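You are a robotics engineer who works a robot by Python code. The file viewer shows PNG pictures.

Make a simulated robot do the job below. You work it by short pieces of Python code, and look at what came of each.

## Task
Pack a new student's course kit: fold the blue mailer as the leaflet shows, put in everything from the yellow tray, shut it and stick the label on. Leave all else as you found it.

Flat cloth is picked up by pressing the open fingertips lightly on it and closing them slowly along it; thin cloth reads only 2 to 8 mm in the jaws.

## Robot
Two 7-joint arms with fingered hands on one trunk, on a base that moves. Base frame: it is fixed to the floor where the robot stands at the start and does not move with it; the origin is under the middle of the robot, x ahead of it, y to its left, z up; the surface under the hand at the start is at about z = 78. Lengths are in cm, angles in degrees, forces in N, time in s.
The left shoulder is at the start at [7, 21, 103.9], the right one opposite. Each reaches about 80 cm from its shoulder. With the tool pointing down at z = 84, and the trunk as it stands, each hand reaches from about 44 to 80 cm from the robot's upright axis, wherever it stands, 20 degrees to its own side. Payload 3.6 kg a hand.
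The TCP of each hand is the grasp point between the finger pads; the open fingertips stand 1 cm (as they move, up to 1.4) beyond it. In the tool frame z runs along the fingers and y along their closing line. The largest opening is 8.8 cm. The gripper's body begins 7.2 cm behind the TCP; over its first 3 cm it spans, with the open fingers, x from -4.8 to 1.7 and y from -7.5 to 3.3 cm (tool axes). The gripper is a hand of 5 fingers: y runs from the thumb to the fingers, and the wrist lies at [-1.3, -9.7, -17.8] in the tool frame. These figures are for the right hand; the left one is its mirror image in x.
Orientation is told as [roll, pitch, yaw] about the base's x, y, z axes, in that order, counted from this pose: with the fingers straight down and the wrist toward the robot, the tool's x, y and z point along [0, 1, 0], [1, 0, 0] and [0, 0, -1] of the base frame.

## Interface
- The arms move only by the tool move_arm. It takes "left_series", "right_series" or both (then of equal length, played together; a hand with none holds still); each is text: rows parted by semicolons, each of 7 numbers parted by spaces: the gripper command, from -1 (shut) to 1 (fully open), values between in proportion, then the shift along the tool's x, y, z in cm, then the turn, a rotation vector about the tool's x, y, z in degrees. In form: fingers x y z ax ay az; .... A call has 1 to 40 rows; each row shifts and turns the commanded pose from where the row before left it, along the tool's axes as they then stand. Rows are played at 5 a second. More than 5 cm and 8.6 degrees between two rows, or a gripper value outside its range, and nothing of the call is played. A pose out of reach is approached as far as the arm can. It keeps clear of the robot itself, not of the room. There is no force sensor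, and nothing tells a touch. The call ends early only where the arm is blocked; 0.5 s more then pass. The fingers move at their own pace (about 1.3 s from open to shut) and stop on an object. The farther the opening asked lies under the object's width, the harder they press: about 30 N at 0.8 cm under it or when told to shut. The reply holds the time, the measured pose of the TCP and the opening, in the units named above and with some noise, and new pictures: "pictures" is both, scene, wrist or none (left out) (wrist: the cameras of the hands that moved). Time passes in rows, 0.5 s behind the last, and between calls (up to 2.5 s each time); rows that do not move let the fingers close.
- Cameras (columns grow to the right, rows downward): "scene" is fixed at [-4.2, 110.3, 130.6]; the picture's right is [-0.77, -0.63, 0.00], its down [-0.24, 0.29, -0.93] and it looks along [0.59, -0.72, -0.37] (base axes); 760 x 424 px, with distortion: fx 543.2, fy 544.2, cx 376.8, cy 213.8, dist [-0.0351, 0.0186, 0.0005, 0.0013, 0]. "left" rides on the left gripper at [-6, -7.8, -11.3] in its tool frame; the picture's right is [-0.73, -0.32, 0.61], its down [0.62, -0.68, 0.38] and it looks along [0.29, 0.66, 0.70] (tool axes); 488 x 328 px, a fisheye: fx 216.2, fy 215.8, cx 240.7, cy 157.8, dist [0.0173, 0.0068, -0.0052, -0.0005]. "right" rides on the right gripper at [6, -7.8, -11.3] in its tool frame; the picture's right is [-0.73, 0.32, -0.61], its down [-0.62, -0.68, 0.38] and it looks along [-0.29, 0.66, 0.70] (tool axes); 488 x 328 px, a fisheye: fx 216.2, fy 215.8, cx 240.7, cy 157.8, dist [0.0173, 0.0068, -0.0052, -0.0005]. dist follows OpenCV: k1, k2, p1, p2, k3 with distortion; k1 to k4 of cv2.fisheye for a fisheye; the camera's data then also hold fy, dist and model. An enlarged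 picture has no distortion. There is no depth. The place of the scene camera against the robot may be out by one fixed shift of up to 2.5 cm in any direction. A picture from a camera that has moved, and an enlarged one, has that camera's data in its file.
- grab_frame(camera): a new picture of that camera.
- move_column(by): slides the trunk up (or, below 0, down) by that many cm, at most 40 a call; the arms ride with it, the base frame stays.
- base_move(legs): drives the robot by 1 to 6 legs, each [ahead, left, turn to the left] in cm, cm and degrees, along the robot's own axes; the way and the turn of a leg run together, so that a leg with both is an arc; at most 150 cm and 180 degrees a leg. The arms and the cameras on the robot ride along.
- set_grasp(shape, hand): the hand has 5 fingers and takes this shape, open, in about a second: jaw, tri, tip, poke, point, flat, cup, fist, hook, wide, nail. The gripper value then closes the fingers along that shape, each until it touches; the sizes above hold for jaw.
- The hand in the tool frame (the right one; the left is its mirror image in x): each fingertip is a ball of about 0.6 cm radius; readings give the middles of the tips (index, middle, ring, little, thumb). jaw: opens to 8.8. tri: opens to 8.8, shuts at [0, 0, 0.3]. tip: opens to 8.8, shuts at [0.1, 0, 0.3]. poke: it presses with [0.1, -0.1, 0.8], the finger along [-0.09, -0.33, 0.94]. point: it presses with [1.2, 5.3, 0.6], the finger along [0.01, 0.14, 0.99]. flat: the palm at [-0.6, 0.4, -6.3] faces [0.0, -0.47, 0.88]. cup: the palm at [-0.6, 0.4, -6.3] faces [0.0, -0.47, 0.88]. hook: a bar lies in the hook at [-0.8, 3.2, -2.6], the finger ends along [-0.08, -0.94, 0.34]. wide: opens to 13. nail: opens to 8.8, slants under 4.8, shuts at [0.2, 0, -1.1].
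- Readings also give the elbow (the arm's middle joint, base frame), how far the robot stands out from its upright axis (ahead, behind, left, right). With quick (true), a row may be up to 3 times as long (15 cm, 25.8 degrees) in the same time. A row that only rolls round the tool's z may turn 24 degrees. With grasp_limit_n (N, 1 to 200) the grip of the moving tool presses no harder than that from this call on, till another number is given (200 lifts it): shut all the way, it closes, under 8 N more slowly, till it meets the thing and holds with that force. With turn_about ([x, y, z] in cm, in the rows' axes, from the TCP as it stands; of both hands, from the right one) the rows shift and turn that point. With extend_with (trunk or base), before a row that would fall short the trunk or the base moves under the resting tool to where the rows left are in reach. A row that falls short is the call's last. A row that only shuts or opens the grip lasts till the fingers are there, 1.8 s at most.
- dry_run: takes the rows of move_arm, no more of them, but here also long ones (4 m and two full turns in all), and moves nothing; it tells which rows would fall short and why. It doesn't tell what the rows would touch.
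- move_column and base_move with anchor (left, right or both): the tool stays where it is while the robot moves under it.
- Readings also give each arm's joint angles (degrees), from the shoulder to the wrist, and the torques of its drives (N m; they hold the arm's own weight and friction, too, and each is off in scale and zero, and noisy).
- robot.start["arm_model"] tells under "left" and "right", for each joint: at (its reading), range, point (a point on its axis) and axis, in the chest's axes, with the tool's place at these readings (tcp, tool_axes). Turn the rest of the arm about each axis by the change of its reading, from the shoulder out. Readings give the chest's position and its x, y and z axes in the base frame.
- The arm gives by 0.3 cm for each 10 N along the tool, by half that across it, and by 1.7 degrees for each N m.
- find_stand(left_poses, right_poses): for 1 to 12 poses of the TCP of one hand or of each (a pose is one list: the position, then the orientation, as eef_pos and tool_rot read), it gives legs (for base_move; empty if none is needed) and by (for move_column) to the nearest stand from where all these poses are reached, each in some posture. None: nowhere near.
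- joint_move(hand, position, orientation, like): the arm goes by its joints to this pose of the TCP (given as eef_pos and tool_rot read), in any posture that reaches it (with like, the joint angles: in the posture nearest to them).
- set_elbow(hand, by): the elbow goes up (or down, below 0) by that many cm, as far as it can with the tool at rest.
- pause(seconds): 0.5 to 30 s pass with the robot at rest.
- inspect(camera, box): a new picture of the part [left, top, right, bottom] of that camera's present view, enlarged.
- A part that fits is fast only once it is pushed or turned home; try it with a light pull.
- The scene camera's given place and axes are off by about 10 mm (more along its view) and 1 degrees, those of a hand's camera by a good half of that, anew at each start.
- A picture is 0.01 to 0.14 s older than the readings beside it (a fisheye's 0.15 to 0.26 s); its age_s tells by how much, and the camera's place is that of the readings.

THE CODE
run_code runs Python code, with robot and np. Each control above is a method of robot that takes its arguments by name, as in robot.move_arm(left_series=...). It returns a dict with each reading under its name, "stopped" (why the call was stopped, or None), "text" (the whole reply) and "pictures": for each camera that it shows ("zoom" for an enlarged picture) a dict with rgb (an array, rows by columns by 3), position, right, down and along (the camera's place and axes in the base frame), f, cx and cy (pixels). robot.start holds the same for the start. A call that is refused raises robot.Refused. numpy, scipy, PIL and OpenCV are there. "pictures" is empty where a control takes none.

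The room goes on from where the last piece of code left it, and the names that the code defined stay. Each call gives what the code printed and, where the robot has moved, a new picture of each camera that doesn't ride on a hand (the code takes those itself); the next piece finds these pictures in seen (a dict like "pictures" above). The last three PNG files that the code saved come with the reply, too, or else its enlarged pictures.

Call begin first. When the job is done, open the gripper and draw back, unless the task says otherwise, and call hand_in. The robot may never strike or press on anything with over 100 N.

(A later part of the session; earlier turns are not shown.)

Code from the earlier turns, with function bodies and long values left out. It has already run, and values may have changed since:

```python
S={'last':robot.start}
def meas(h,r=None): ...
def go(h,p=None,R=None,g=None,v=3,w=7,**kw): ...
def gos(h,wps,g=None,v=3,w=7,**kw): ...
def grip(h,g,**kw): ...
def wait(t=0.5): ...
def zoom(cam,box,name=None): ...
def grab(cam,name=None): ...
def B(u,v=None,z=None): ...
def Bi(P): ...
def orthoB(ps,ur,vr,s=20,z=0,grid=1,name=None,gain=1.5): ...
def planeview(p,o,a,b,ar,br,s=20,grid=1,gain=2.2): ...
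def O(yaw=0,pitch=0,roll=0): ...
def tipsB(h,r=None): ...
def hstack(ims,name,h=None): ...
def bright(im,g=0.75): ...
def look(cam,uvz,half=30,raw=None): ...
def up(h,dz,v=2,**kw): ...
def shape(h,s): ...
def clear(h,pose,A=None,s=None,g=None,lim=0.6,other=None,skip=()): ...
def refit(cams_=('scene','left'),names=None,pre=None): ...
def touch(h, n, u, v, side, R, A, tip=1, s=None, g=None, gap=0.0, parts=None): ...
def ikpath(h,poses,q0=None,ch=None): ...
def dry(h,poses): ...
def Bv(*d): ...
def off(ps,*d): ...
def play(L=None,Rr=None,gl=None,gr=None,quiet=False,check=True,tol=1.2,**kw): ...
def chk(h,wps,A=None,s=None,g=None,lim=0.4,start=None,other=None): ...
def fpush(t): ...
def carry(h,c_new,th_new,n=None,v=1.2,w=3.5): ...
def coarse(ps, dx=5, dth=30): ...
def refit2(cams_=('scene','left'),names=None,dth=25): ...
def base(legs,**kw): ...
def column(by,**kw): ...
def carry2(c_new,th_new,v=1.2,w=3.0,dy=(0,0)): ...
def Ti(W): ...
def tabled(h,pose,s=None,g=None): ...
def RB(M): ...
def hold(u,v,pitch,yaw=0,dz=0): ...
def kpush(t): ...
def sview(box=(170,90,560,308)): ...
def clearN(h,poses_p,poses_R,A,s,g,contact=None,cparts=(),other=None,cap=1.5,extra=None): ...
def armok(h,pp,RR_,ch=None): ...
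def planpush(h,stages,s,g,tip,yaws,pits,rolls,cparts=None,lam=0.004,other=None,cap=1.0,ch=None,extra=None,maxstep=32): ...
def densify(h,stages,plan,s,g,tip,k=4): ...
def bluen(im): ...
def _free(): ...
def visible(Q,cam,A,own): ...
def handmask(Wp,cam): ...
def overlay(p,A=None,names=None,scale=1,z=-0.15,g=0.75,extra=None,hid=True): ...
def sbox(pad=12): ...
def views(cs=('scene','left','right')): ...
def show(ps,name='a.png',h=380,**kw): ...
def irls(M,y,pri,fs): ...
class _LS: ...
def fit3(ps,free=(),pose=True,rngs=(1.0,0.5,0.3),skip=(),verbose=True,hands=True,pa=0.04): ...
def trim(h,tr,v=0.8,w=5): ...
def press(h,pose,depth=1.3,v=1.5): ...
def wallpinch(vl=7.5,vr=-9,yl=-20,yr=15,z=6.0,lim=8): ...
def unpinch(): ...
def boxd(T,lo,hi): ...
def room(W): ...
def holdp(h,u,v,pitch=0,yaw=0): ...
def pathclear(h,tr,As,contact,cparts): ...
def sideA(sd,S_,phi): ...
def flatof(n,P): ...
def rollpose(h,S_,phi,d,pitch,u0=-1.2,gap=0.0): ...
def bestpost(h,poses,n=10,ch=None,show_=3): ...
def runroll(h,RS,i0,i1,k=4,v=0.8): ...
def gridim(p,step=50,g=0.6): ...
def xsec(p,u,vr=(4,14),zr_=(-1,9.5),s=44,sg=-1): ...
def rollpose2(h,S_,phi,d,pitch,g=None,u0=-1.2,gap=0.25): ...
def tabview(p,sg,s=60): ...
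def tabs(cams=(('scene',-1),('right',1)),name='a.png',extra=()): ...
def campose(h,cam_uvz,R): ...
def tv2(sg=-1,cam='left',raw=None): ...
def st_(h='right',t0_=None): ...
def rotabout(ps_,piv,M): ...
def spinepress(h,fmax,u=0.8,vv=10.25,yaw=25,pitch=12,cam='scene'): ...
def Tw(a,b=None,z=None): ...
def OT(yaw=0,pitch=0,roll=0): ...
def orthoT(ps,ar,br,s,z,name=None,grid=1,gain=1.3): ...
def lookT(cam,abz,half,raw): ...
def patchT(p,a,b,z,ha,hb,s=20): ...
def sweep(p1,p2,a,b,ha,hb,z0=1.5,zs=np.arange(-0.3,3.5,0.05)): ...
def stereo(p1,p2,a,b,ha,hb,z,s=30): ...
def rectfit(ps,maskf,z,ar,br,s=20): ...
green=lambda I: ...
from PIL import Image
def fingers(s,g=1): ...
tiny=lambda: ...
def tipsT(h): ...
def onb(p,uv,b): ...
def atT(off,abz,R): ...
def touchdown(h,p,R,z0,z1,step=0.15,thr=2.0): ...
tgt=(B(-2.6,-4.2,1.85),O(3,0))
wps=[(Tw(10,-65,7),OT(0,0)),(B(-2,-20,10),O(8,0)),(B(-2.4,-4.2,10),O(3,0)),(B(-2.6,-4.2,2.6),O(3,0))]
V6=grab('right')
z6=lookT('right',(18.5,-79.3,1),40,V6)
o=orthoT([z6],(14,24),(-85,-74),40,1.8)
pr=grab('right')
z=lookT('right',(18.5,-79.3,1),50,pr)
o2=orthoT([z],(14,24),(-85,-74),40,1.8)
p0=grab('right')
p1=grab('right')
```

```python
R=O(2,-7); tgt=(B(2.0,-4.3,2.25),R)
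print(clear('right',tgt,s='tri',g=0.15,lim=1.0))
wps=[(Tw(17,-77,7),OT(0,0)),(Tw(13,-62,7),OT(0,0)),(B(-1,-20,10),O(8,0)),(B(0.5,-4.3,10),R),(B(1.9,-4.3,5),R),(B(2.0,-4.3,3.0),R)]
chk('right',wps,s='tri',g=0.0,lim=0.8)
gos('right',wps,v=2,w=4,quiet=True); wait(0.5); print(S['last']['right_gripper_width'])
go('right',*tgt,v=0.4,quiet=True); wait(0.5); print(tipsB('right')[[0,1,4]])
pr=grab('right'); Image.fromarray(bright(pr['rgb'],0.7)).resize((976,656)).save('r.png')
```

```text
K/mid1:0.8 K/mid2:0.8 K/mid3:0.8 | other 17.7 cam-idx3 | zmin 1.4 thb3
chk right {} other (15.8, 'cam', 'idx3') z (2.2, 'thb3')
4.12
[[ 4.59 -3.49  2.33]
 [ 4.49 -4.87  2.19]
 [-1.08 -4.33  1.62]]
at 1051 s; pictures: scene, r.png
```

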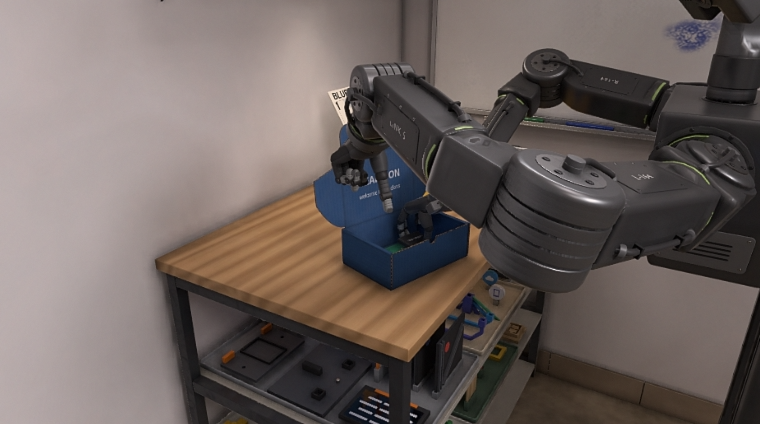

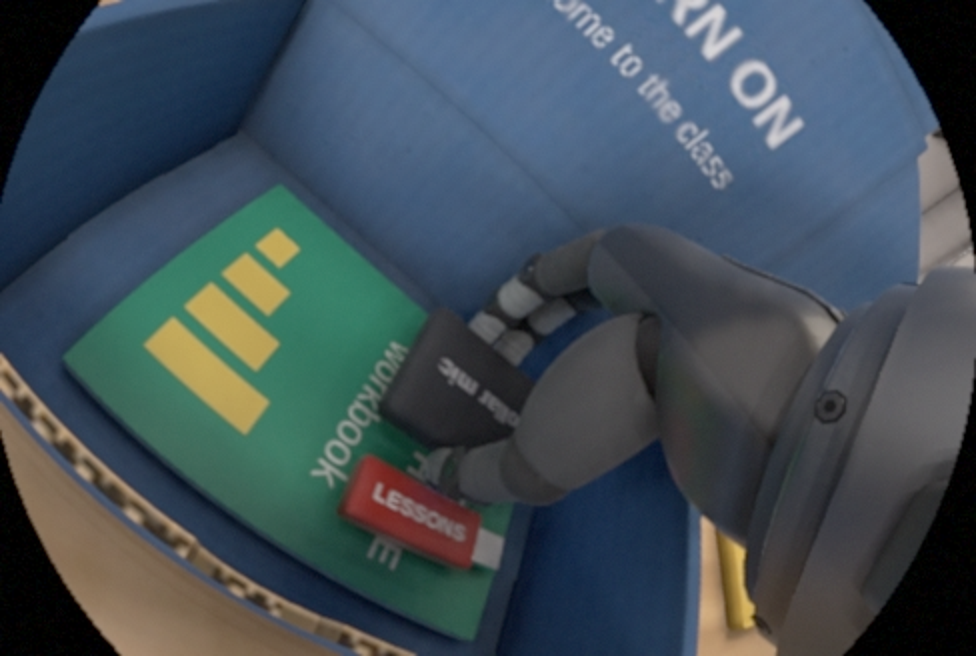

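```python
grip('right',0.17,quiet=True); wait(0.7)
go('right',B(1.8,-4.3,4.2),R,v=0.6,quiet=True); go('right',B(-0.5,-2,11),O(3,0),v=2,quiet=True); wait(0.5)
pr=grab('right'); orthoB([pr],(-10,10),(-12,13),22,1.6,name='o.png')
go('right',np.array([49,14,91.]),O(14,0),quiet=True); shape('right','nail')
go('left',np.array([47,42,98.]),O(-15,0,-24),quiet=True); wait(0.5)
pl=grab('left'); ims=[]
for g in (0.42,0.35,0.28,0.2):
    grip('right',g,quiet=True); wait(0.7); t=S['last']['right_fingertips']; print(g,S['last']['right_gripper_width'],t[0],t[4])
    P,R_=meas('right'); z=look('left',Bi(P+R_@np.array([0,0,-1.5])),28,pl)
    ims.append(np.array(planeview(z,P,R_[:,1],R_[:,2],(-7,7),(-4,2),s=50,gain=1.6)))
Image.fromarray(np.vstack([np.hstack(ims[:2]),np.hstack(ims[2:])])).save('z.png')
```

```text
0.42 6.29 [-0.04, 3.76, -0.17] [0.13, -3.81, -0.26]
0.35 5.9 [0.04, 3.6, -0.34] [0.11, -3.6, -0.52]
0.28 5.69 [0.0, 3.38, -0.51] [0.04, -3.46, -0.62]
0.2 5.33 [-0.01, 3.18, -0.81] [-0.03, -3.27, -0.85]
at 1068 s; pictures: scene, o.png, z.png
```

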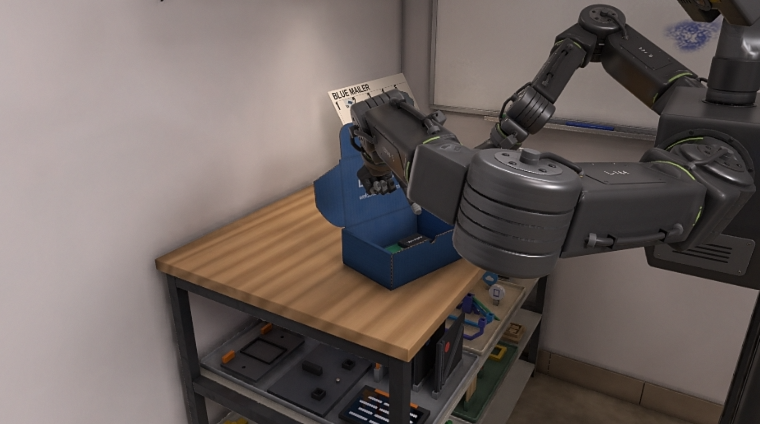

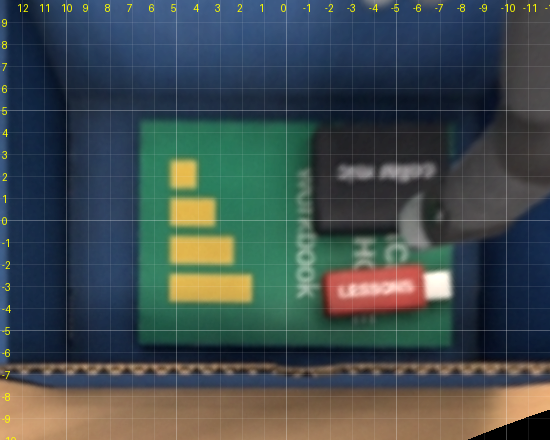

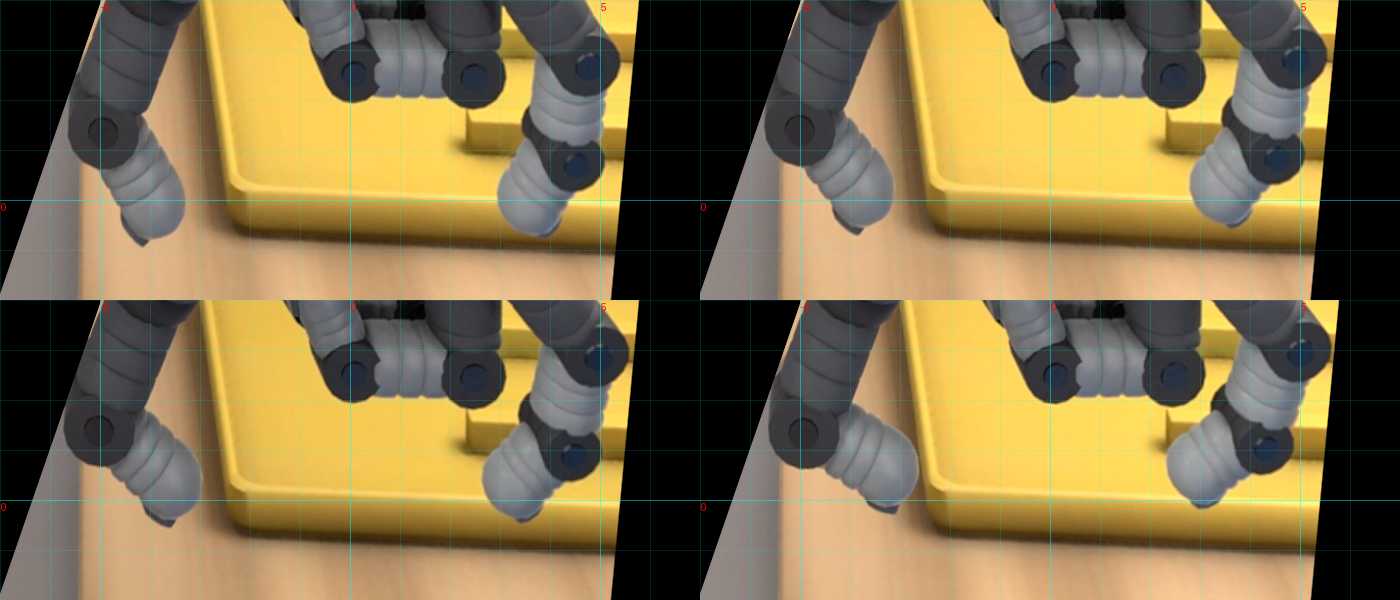

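```python
gos('right',[(Tw(12,-62,11),OT(0,0)),(Tw(12.05,-79.3,4),OT(0,0))],g=0.4,quiet=True)
go('right',Tw(12.05,-79.3,2.0),OT(0,0),g=0.27,v=1,quiet=True)
go('left',np.array([47,36,99.]),O(-15,0,-27),quiet=True); wait(0.5)
print(tipsT('right')[[0,4]])
pr=grab('right'); z=lookT('right',(12,-79.3,1),62,pr); o2=orthoT([z],(7,17),(-85,-73),40,0.75)
pl=grab('left'); zL=lookT('left',(12,-79.3,2),17,pl)
a=planeview(zL,Tw(0,-79.3,0),Tw(1,0,0)-Tw(0,0,0),np.array([0,0,-1.]),(4,20),(-7,3),s=40,gain=1.6)
hstack([o2,a],'o.png')
```

```text
[[ 15.35 -79.22   2.44]
 [  8.46 -79.18   2.59]]
at 1075 s; pictures: scene, o.png
```

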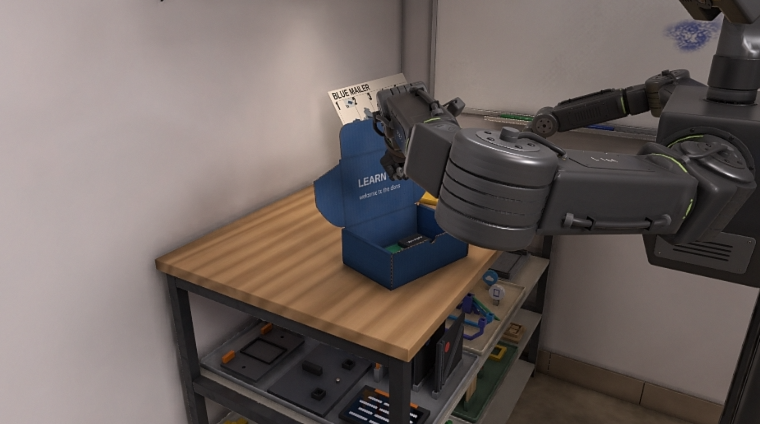

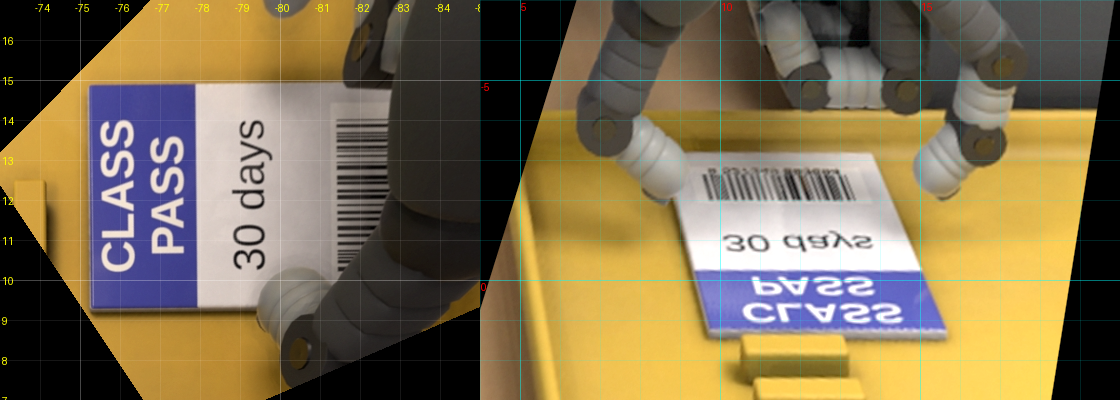

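```python
go('right',Tw(12.15,-79.4,1.25),OT(0,0),v=0.5,quiet=True)
zz=touchdown('right',Tw(12.15,-79.4,0),OT(),78+0.95,78+0.3,thr=4); print(tipsT('right')[[0,4]])
def side(b=-79.3,ar=(4,20),zr=(-5,2),half=17):
    zL=lookT('left',((ar[0]+ar[1])/2,b,2),half,pl)
    return np.array(planeview(zL,Tw(0,b,0),Tw(1,0,0)-Tw(0,0,0),np.array([0,0,-1.]),ar,zr,s=55,gain=1.5))
Image.fromarray(side()).save('z.png')
```

```text
z 0.95 meas [ 12.09 -79.24   0.87] [-0.3  0.   0.3]
  z 0.8 meas [ 12.14 -79.29   0.74] [-0.2  0.  -0. ]
  z 0.65 meas [ 12.17 -79.39   0.49] [-0.3 -0.   0.5]
  z 0.5 meas [ 12.19 -79.36   0.47] [-0.6 -0.6  2.3]
  z 0.35 meas [ 12.19 -79.35   0.53] [-0.3 -0.6  5.4]
[[ 15.55 -79.32   1.17]
 [  8.7  -79.36   1.24]]
at 1082 s; pictures: scene, z.png
```

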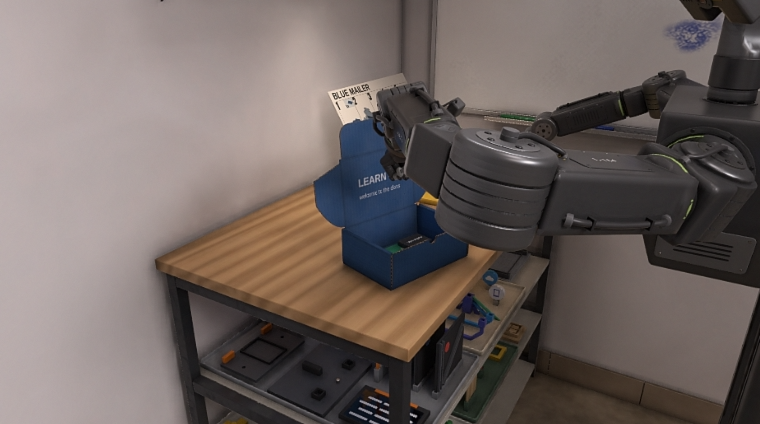

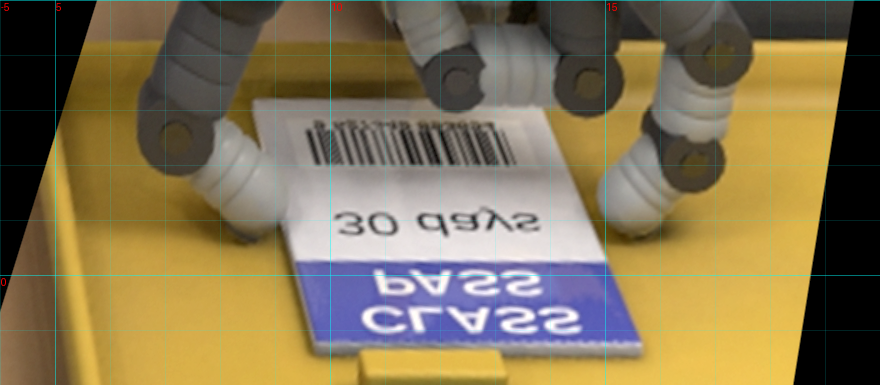

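```python
t=[(Tw(12.15,-79.4,z_),OT()) for z_ in (0.2,0.05,0.0,0.0,0.0)]
play(Rr=t,gr=-1,grasp_limit_n=5,quiet=True); wait(0.5)
print(tipsT('right')[[0,4]],S['last']['right_gripper_width'],Ti(meas('right')[0]))
Image.fromarray(side()).save('z.png')
```

```text
[[ 15.03 -79.41   1.28]
 [  8.91 -79.2    1.37]] 4.9 [ 11.99 -79.34   0.29]
at 1084 s; pictures: scene, z.png
```

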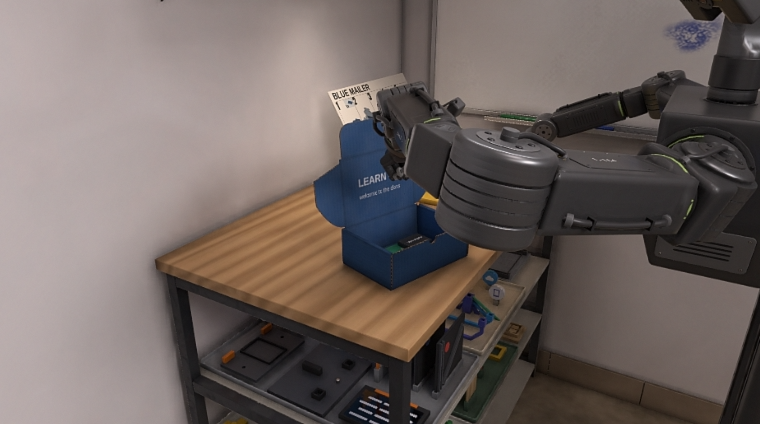

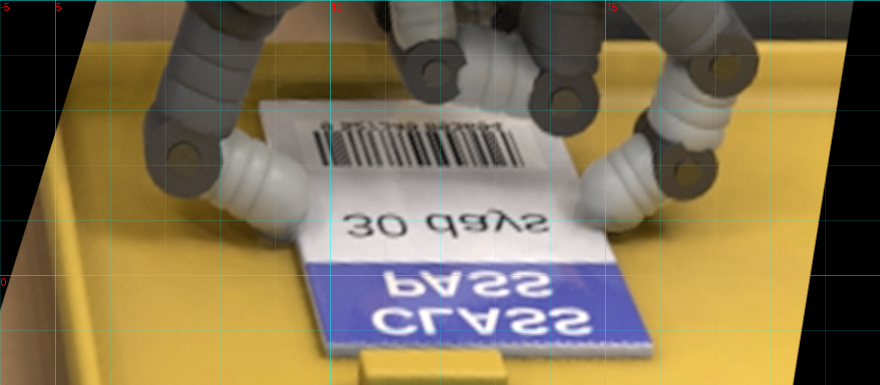

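```python
a=side()
up('right',1.6,v=0.8); wait(1)
print(tipsT('right')[[0,4]],S['last']['right_gripper_width'],Ti(meas('right')[0]))
Image.fromarray(np.vstack([a,side()])).save('z.png')
```

```text
[[ 15.22 -79.36   2.54]
 [  9.13 -79.34   2.5 ]] 4.93 [ 12.23 -79.39   1.58]
at 1086 s; pictures: scene, z.png
```

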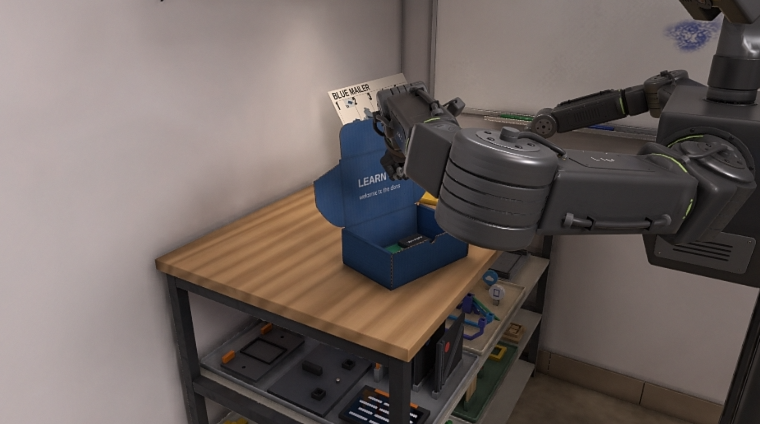

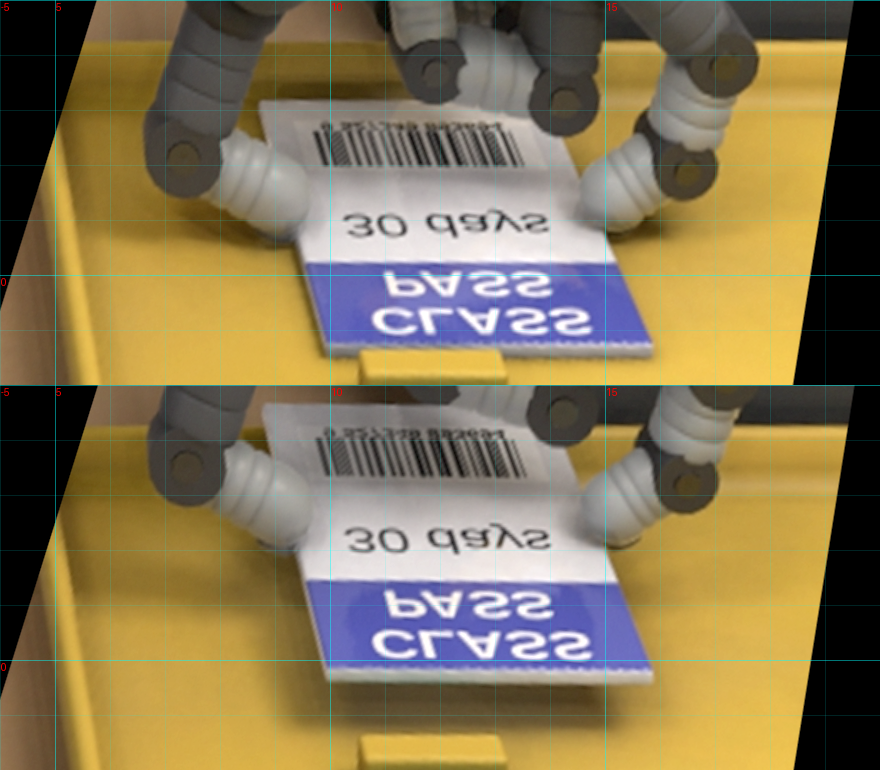

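```python
za=zoom('right',[160,150,300,290])
go('left',np.array([47,52,101.]),O(-10,0,-8),quiet=True); wait(1.5)
zb=zoom('right',[160,150,300,290]); w=S['last']['right_gripper_width']; print(w)
hstack([za['rgb'],zb['rgb']],'r.png')
tgt=(B(-0.2,3.4,1.15),O(2,0)); print(clear('right',tgt,s='nail',g=0.1,lim=1.2))
wps=[(Tw(12.15,-79,3.5),OT(0,0)),(Tw(12,-60,3.5),OT(0,0)),(B(-0.5,-22,5),O(10,0)),(B(-1,-18,9),O(8,0)),(B(-0.5,3.4,9),O(2,0)),(B(-0.2,3.4,2.2),O(2,0))]
chk('right',wps,s='nail',g=0.1,lim=0.9)
```

```text
4.93
 | other 12.6 cam-idx3 | zmin 1.9 idx3
chk right {} other (9.9, 'cam', 'idx3') z (2.7, 'idx3')
at 1089 s; pictures: scene, r.png
```

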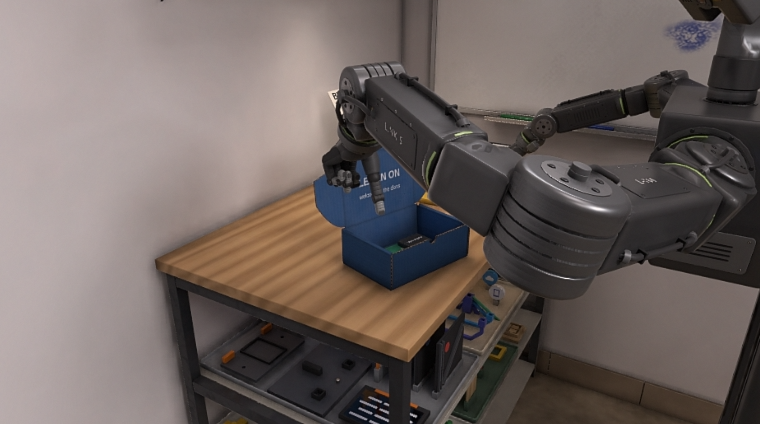

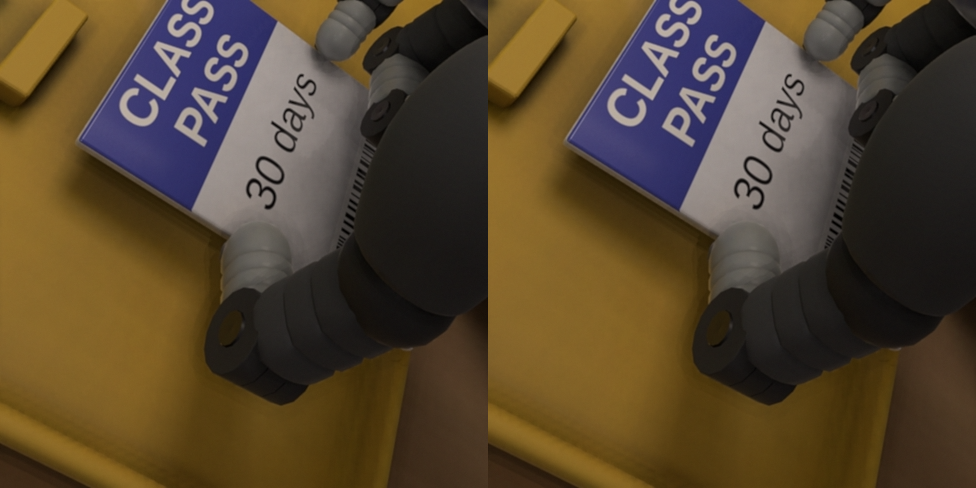

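```python
gos('right',wps,v=1.5,w=3,quiet=True); wait(0.5); print(S['last']['right_gripper_width'])
pr0=grab('right')
go('right',*tgt,v=0.4,quiet=True); wait(0.5); print(tipsB('right')[[0,4]])
grip('right',0.3,quiet=True); wait(0.7)
up('right',1.5,v=0.6); go('right',B(-0.5,1,10),O(3,0),g=0.2,v=2,quiet=True); wait(0.5)
pr=grab('right'); o=orthoB([pr],(-10,10),(-12,13),22,1.2); hstack([bright(pr0['rgb'],0.7),o],'o.png',h=440)
gos('right',[(B(-2,-19,11),O(8,0)),(Tw(23.2,-64.3,6),OT(0,0))],quiet=True)
go('right',Tw(23.2,-64.3,2.5),OT(0,0),g=0.12,v=1,quiet=True)
go('left',np.array([47,36,99.]),O(-8,0,-25),quiet=True); wait(0.5)
pl=grab('left'); pr=grab('right'); z=lookT('right',(23.2,-64.3,1),50,pr); o2=orthoT([z],(18,29),(-70,-59),40,1.04)
hstack([o2,side(-64.3,(16,31),(-6,3),20)],'z.png'); print(tipsT('right'))
```

```text
4.93
[[ 2.65  3.61  2.11]
 [-3.44  3.39  2.09]]
[[ 26.5  -64.27   3.35]
 [ 23.07 -64.94   6.27]
 [ 22.83 -66.3    6.97]
 [ 22.64 -67.31   7.54]
 [ 20.27 -64.26   3.38]]
at 1115 s; pictures: scene, o.png, z.png
```

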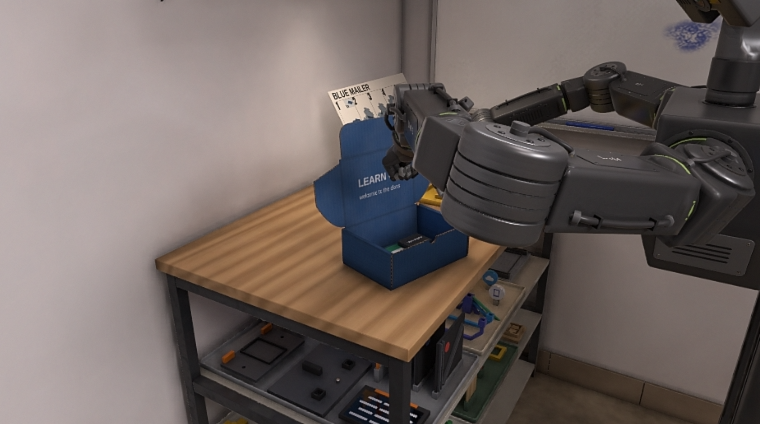

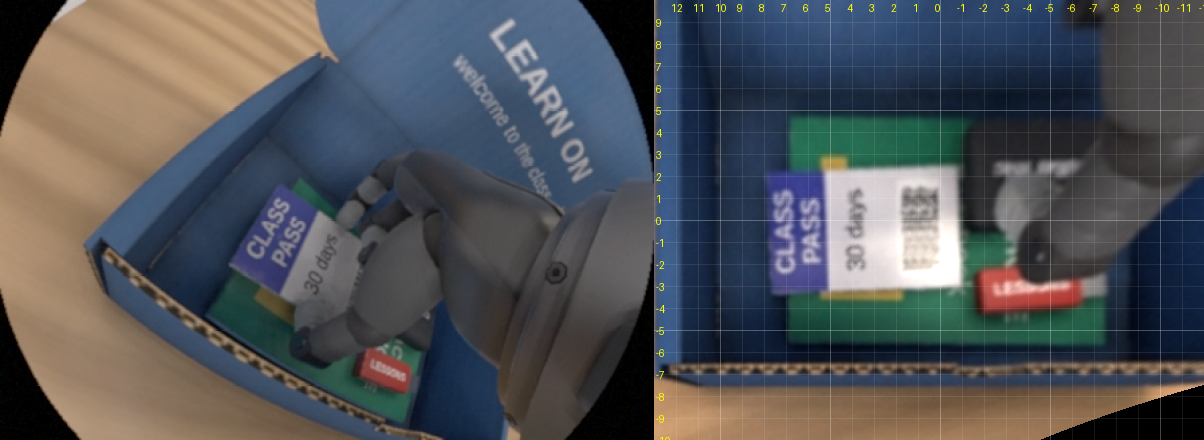

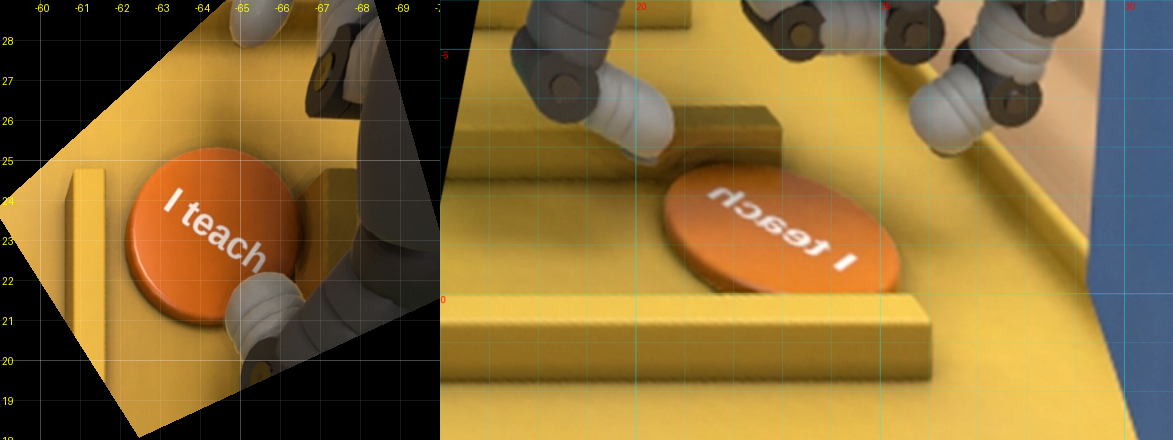

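```python
up('right',2); shape('right','tri')
go('right',Tw(23.1,-64.3,3.0),OT(0,0),g=0.22,v=1,quiet=True); wait(1); print(tipsT('right')[[0,1,4]])
go('right',Tw(23.1,-64.3,1.9),OT(0,0),v=0.5,quiet=True)
zz=touchdown('right',Tw(23.1,-64.3,0),OT(),78+1.55,78+1.0,thr=2.5); print(tipsT('right')[[0,1,4]])
a=side(-64.3,(16,31),(-5,2),20)
grip('right',-1,grasp_limit_n=9,quiet=True); wait(1); print(tipsT('right')[[0,1,4]],S['last']['right_gripper_width'])
b=side(-64.3,(16,31),(-5,2),20)
up('right',1.0,v=0.4); wait(1); print(tipsT('right')[[0,1,4]],S['last']['right_gripper_width'])
c=side(-64.3,(16,31),(-5,2),20)
Image.fromarray(np.vstack([a,b,c])).save('z.png')
```

```text
[[ 26.41 -63.5    2.47]
 [ 26.41 -64.86   2.53]
 [ 19.72 -64.19   2.68]]
  z 1.55 meas [ 23.05 -64.31   1.54] [0.3 0.  0.6]
  z 1.4 meas [ 23.09 -64.25   1.52] [ 0.3 -0.7  3.4]
[[ 26.39 -63.58   1.14]
 [ 26.43 -64.95   1.15]
 [ 19.7  -64.27   1.32]]
[[ 25.28 -63.54   1.05]
 [ 25.42 -64.93   1.09]
 [ 20.63 -64.3    1.11]] 3.49
[[ 23.13 -63.4    1.99]
 [ 23.06 -64.81   2.01]
 [ 22.45 -64.13   2.06]] 0.0
at 1127 s; pictures: scene, z.png
```

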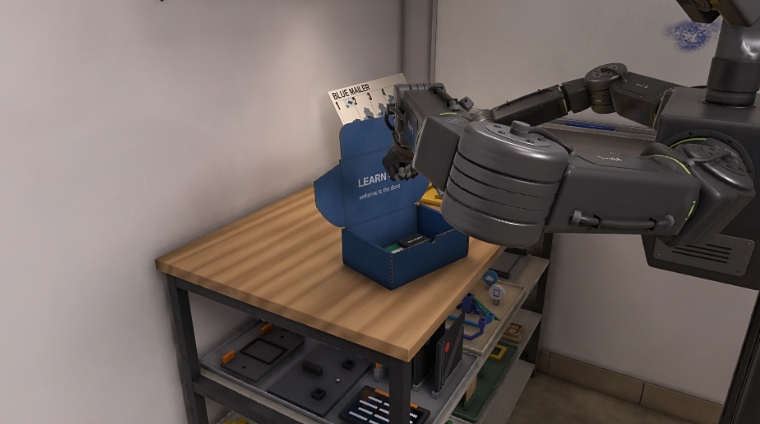

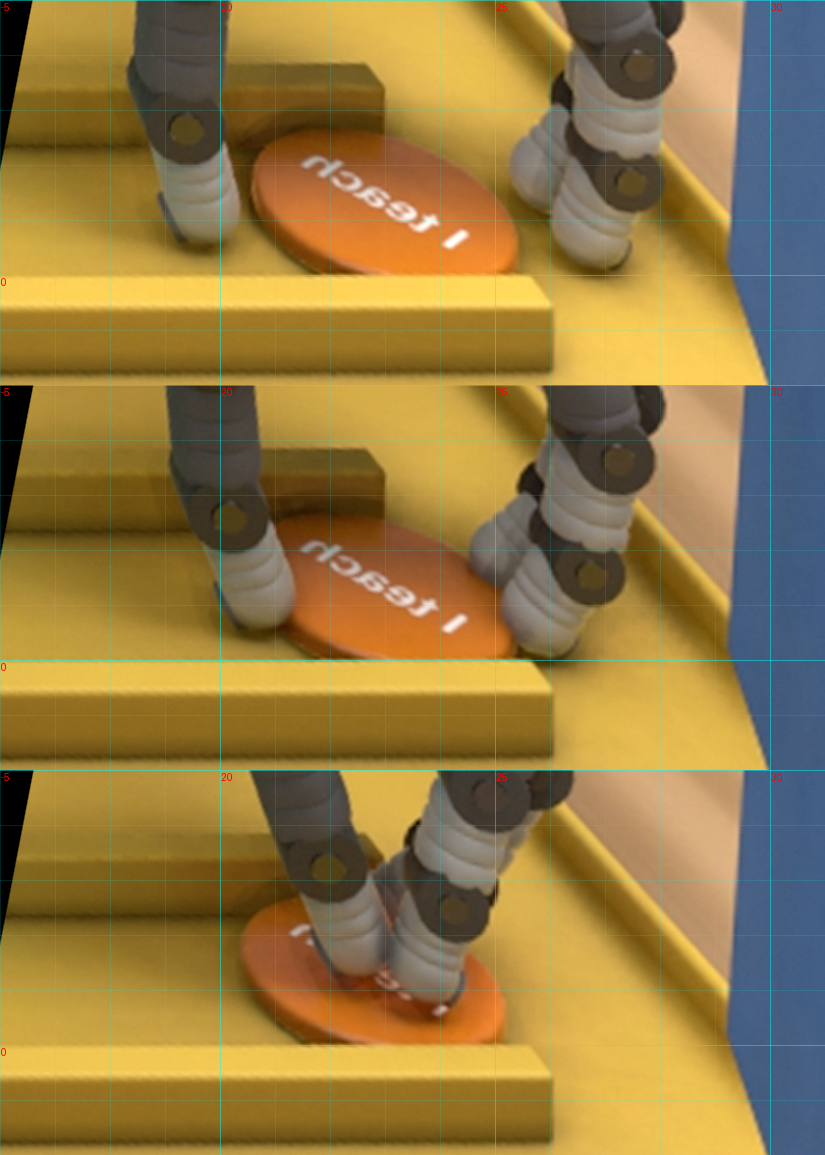

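```python
up('right',1.0,v=1)
go('right',Tw(23.0,-64.3,3.2),OT(0,0),g=0.3,quiet=True); wait(1)
go('right',Tw(23.0,-64.3,1.5),OT(0,0),v=0.5,quiet=True); wait(0.5); print(tipsT('right')[[0,1,4]])
go('right',Tw(18.4,-64.2,1.5),OT(0,0),v=0.35,quiet=True); wait(0.5); print(tipsT('right')[[0,1,4]])
go('right',Tw(18.9,-64.2,1.7),v=0.5,quiet=True); up('right',3.2,v=1.2); shape('right','nail')
go('right',Tw(19.3,-64.2,2.5),OT(0,0),g=0.12,v=1,quiet=True); wait(0.7)
pr=grab('right'); z=lookT('right',(19.3,-64.3,1),50,pr); o2=orthoT([z],(14,25),(-70,-59),40,0.95)
hstack([o2,side(-64.3,(12,27),(-6,3),20)],'z.png'); print(tipsT('right')[[0,4]])
```

```text
[[ 26.19 -63.45   1.31]
 [ 26.2  -64.97   1.24]
 [ 19.24 -64.27   1.39]]
[[ 21.61 -63.4    1.27]
 [ 21.64 -64.99   1.22]
 [ 14.65 -64.22   1.34]]
[[ 21.85 -64.05   3.48]
 [ 15.95 -64.03   3.66]]
at 1140 s; pictures: scene, z.png
```

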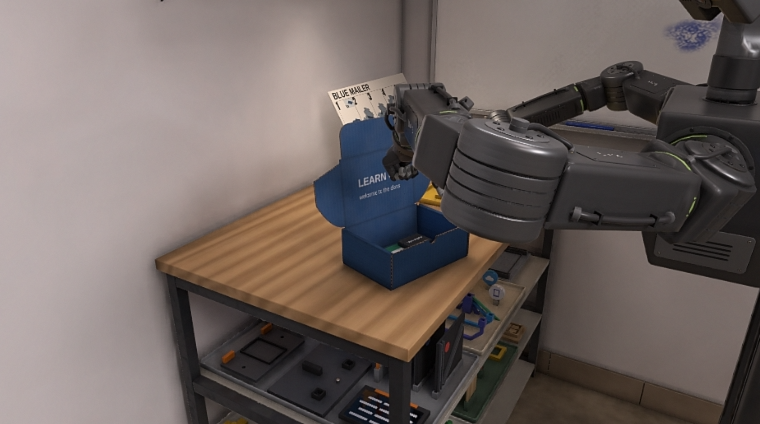

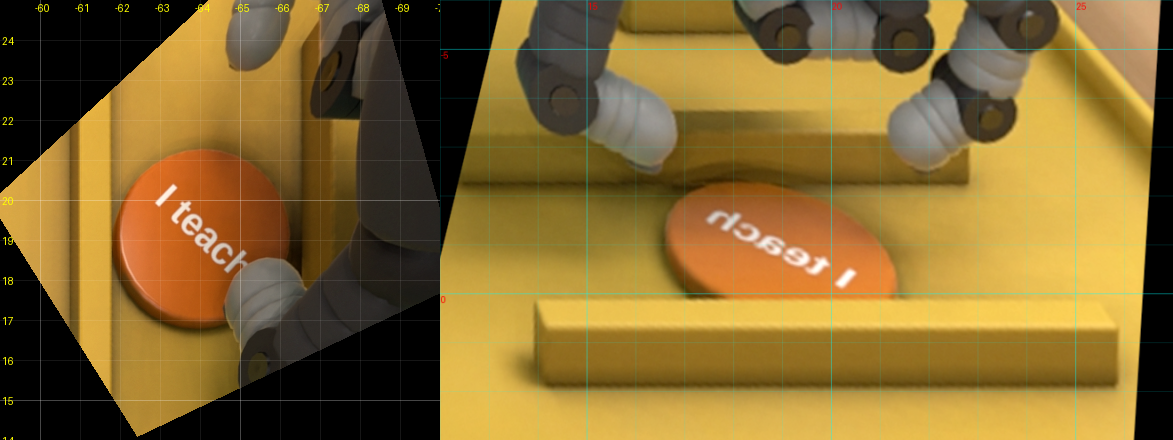

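```python
grip('right',0.4,quiet=True); go('right',Tw(19.3,-64.2,1.3),OT(0,0),g=0.18,v=0.6,quiet=True); wait(0.7); print(tipsT('right')[[0,4]])
e=np.array([19.05,-64.05])-tipsT('right')[[0,4],:2].mean(0); ab=np.array([19.3,-64.2])+e*0.8; print(ab)
zz=touchdown('right',Tw(*ab,0),OT(),78+0.6,78-0.05,thr=4); print(tipsT('right')[[0,4]])
a=side(-64.1,(12,27),(-5,2),20)
t=[(Tw(*ab,zz-78-d),OT()) for d in (0.1,0.2,0.22,0.22,0.22)]
play(Rr=t,gr=-1,grasp_limit_n=5,quiet=True); wait(0.5)
print(tipsT('right')[[0,4]],S['last']['right_gripper_width'])
b=side(-64.1,(12,27),(-5,2),20)
up('right',1.5,v=0.8); wait(1); print(tipsT('right')[[0,4]],S['last']['right_gripper_width'])
c=side(-64.1,(12,27),(-5,2),20)
Image.fromarray(np.vstack([a,b,c])).save('z.png')
```

```text
[[ 21.93 -64.09   1.92]
 [ 16.02 -64.08   2.03]]
[ 19.36 -64.17]
  z 0.6 meas [ 19.18 -63.9    0.53] [ 0.3  0.1 -0.4]
  z 0.45 meas [ 19.24 -63.99   0.54] [ 0.1  0.  -0.2]
  z 0.3 meas [ 19.24 -63.94   0.37] [0.7 0.1 1.2]
  z 0.15 meas [ 19.23 -63.96   0.34] [0.3 0.5 3.7]
  z -0.0 meas [ 19.17 -64.11   0.29] [-0.4  0.3  5.9]
[[ 22.39 -64.14   1.25]
 [ 15.78 -63.99   1.3 ]]
[[ 21.83 -63.99   1.07]
 [ 16.76 -63.96   1.25]] 3.89
[[ 21.64 -64.02   2.36]
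 [ 16.46 -63.89   2.49]] 3.81
at 1154 s; pictures: scene, z.png
```

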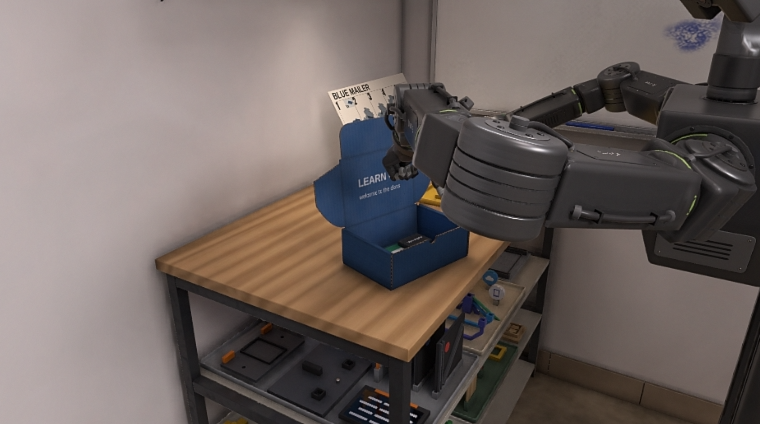

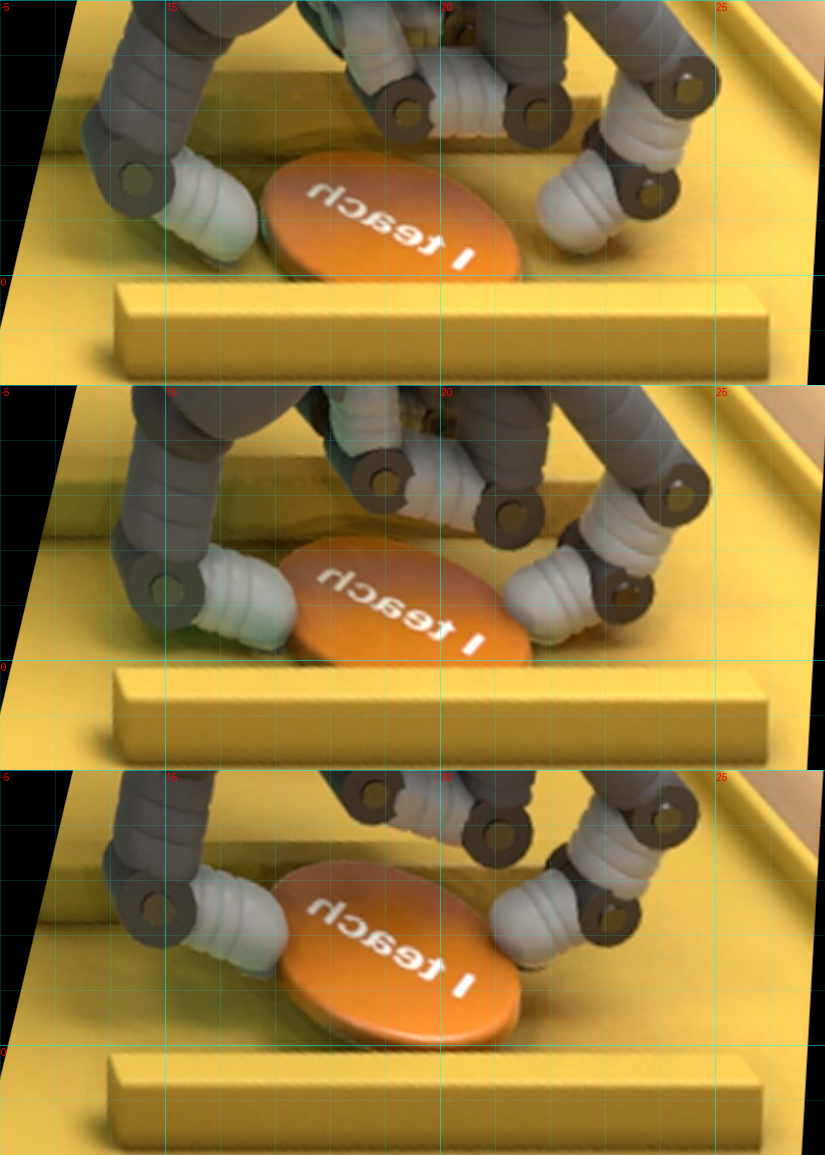

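```python
za=zoom('right',[200,130,300,230])
go('left',np.array([47,52,101.]),O(-10,0,-8),quiet=True); wait(3)
zb=zoom('right',[200,130,300,230]); print(S['last']['right_gripper_width'],tipsT('right')[[0,4]])
hstack([bright(za['rgb'],0.7),bright(zb['rgb'],0.7)],'r.png')
```

```text
3.74 [[ 21.48 -63.95   2.34]
 [ 16.48 -63.95   2.32]]
at 1159 s; pictures: scene, r.png
```

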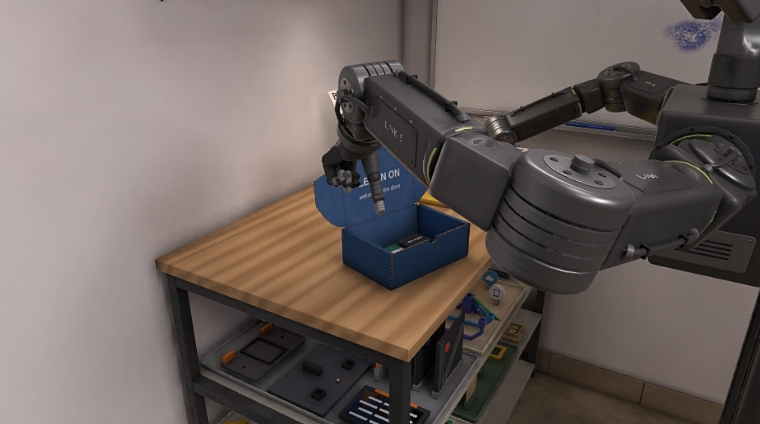

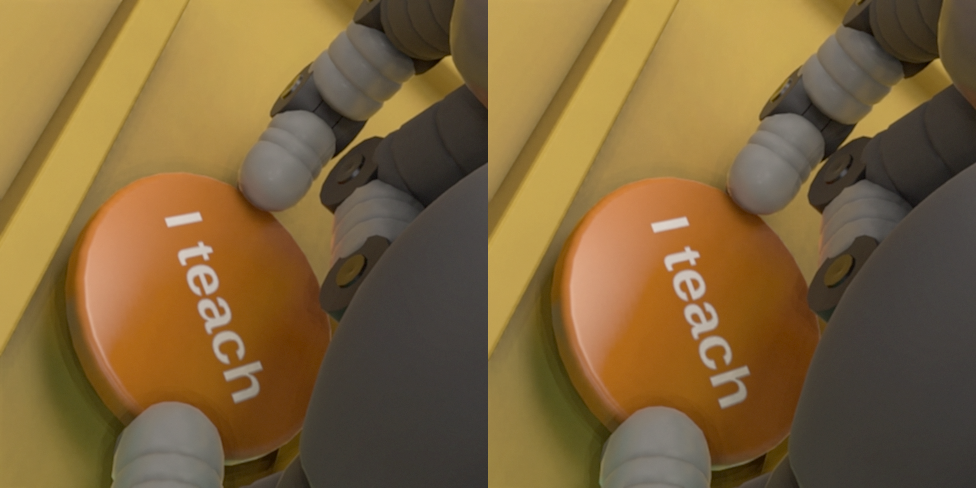

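```python
up('right',1.6,v=0.5); wait(0.5)
za=zoom('right',[200,130,300,230]); wait(3); zc=zoom('right',[200,130,300,230]); print(S['last']['right_gripper_width'],S['last']['right_fingertips'])
hstack([bright(z_['rgb'],0.7) for z_ in (zb,za,zc)],'r.png')
```

```text
3.74 [[0.1, 2.35, -1.09], [-0.66, -0.14, -4.84], [-2.06, -0.5, -5.36], [-3.08, -0.5, -5.85], [0.1, -2.65, -1.07]]
at 1164 s; pictures: scene, r.png
```

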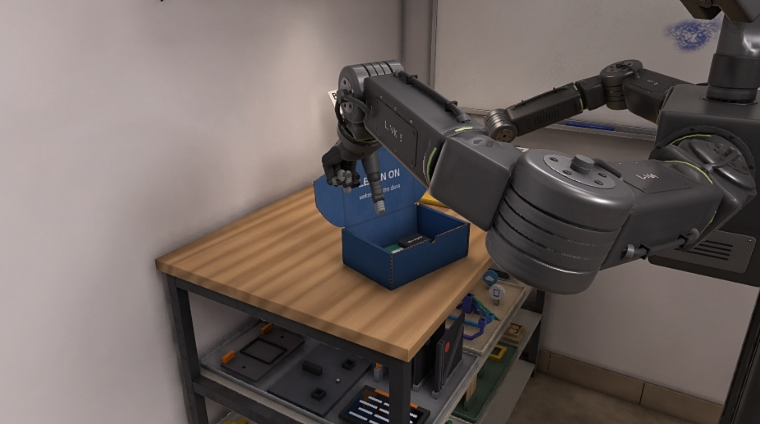

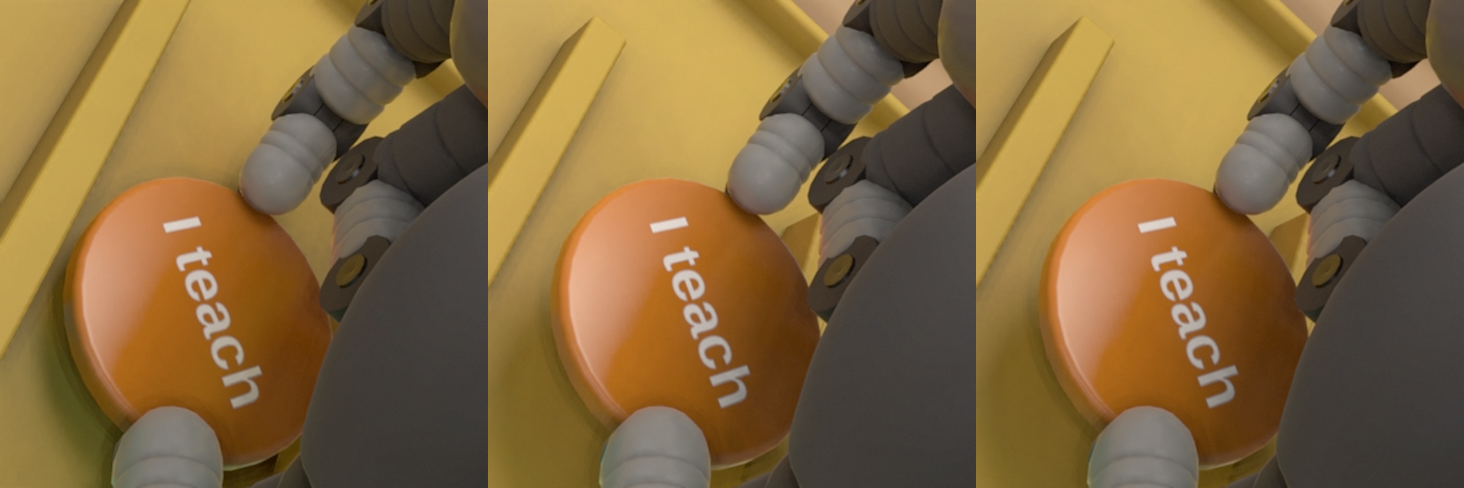

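```python
wps=[(Tw(18.5,-60,3.2),OT(0,0)),(B(-0.5,-22,4),O(10,0)),(B(-1,-17,8.6),O(8,0)),(B(-0.5,-7,8.6),O(4,0)),(B(-0.2,2.8,5),O(2,0)),(B(-0.1,2.8,2.3),O(2,0))]
chk('right',wps,s='nail',g=-0.1,lim=0.9)
gos('right',wps,v=1.6,w=3,quiet=True); wait(0.5); print(S['last']['right_gripper_width'])
pr0=grab('right')
if S['last']['right_gripper_width']>3:
    go('right',B(-0.1,2.8,1.3),v=0.4,quiet=True); wait(0.5); print(tipsB('right')[[0,4]])
    grip('right',0.17,quiet=True); wait(0.7)
    up('right',1.5,v=0.6); go('right',B(-0.5,-2,11),O(3,0),g=0.5,v=2,quiet=True); wait(0.5)
pr=grab('right'); o=orthoB([pr],(-10,10),(-12,13),22,1.2); hstack([bright(pr0['rgb'],0.7),o],'o.png',h=440)
```

```text
chk right {} other (11.3, 'cam', 'idx3') z (3.1, 'idx3')
3.79
[[ 2.18  3.02  2.37]
 [-2.72  2.77  2.59]]
at 1179 s; pictures: scene, o.png
```

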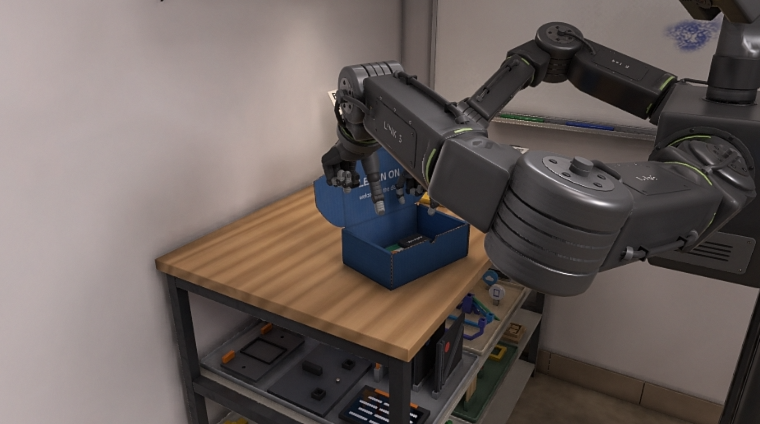

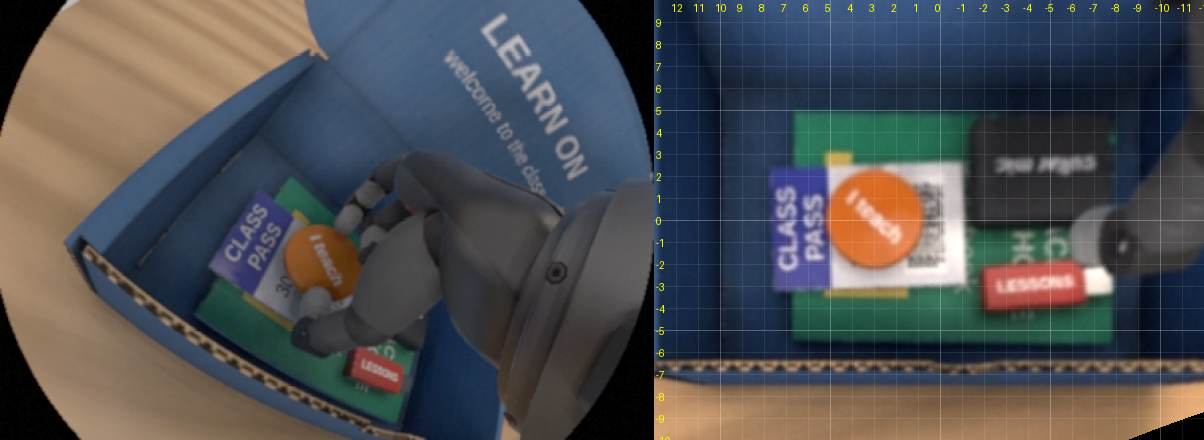

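```python
gos('right',[(B(-2,-19,12),O(8,0)),(Tw(20,-80,13),OT(0,0))],g=1,quiet=True); wait(0.5)
V7=grab('right'); Image.fromarray(bright(V7['rgb'],0.8)).resize((976,656)).save('r.png')
go('right',Tw(24,-72,18),OT(-20,-25),quiet=True); wait(0.5)
V8=grab('right'); Image.fromarray(bright(V8['rgb'],0.8)).resize((976,656)).save('r2.png')
```

```text
at 1186 s; pictures: scene, r.png, r2.png
```

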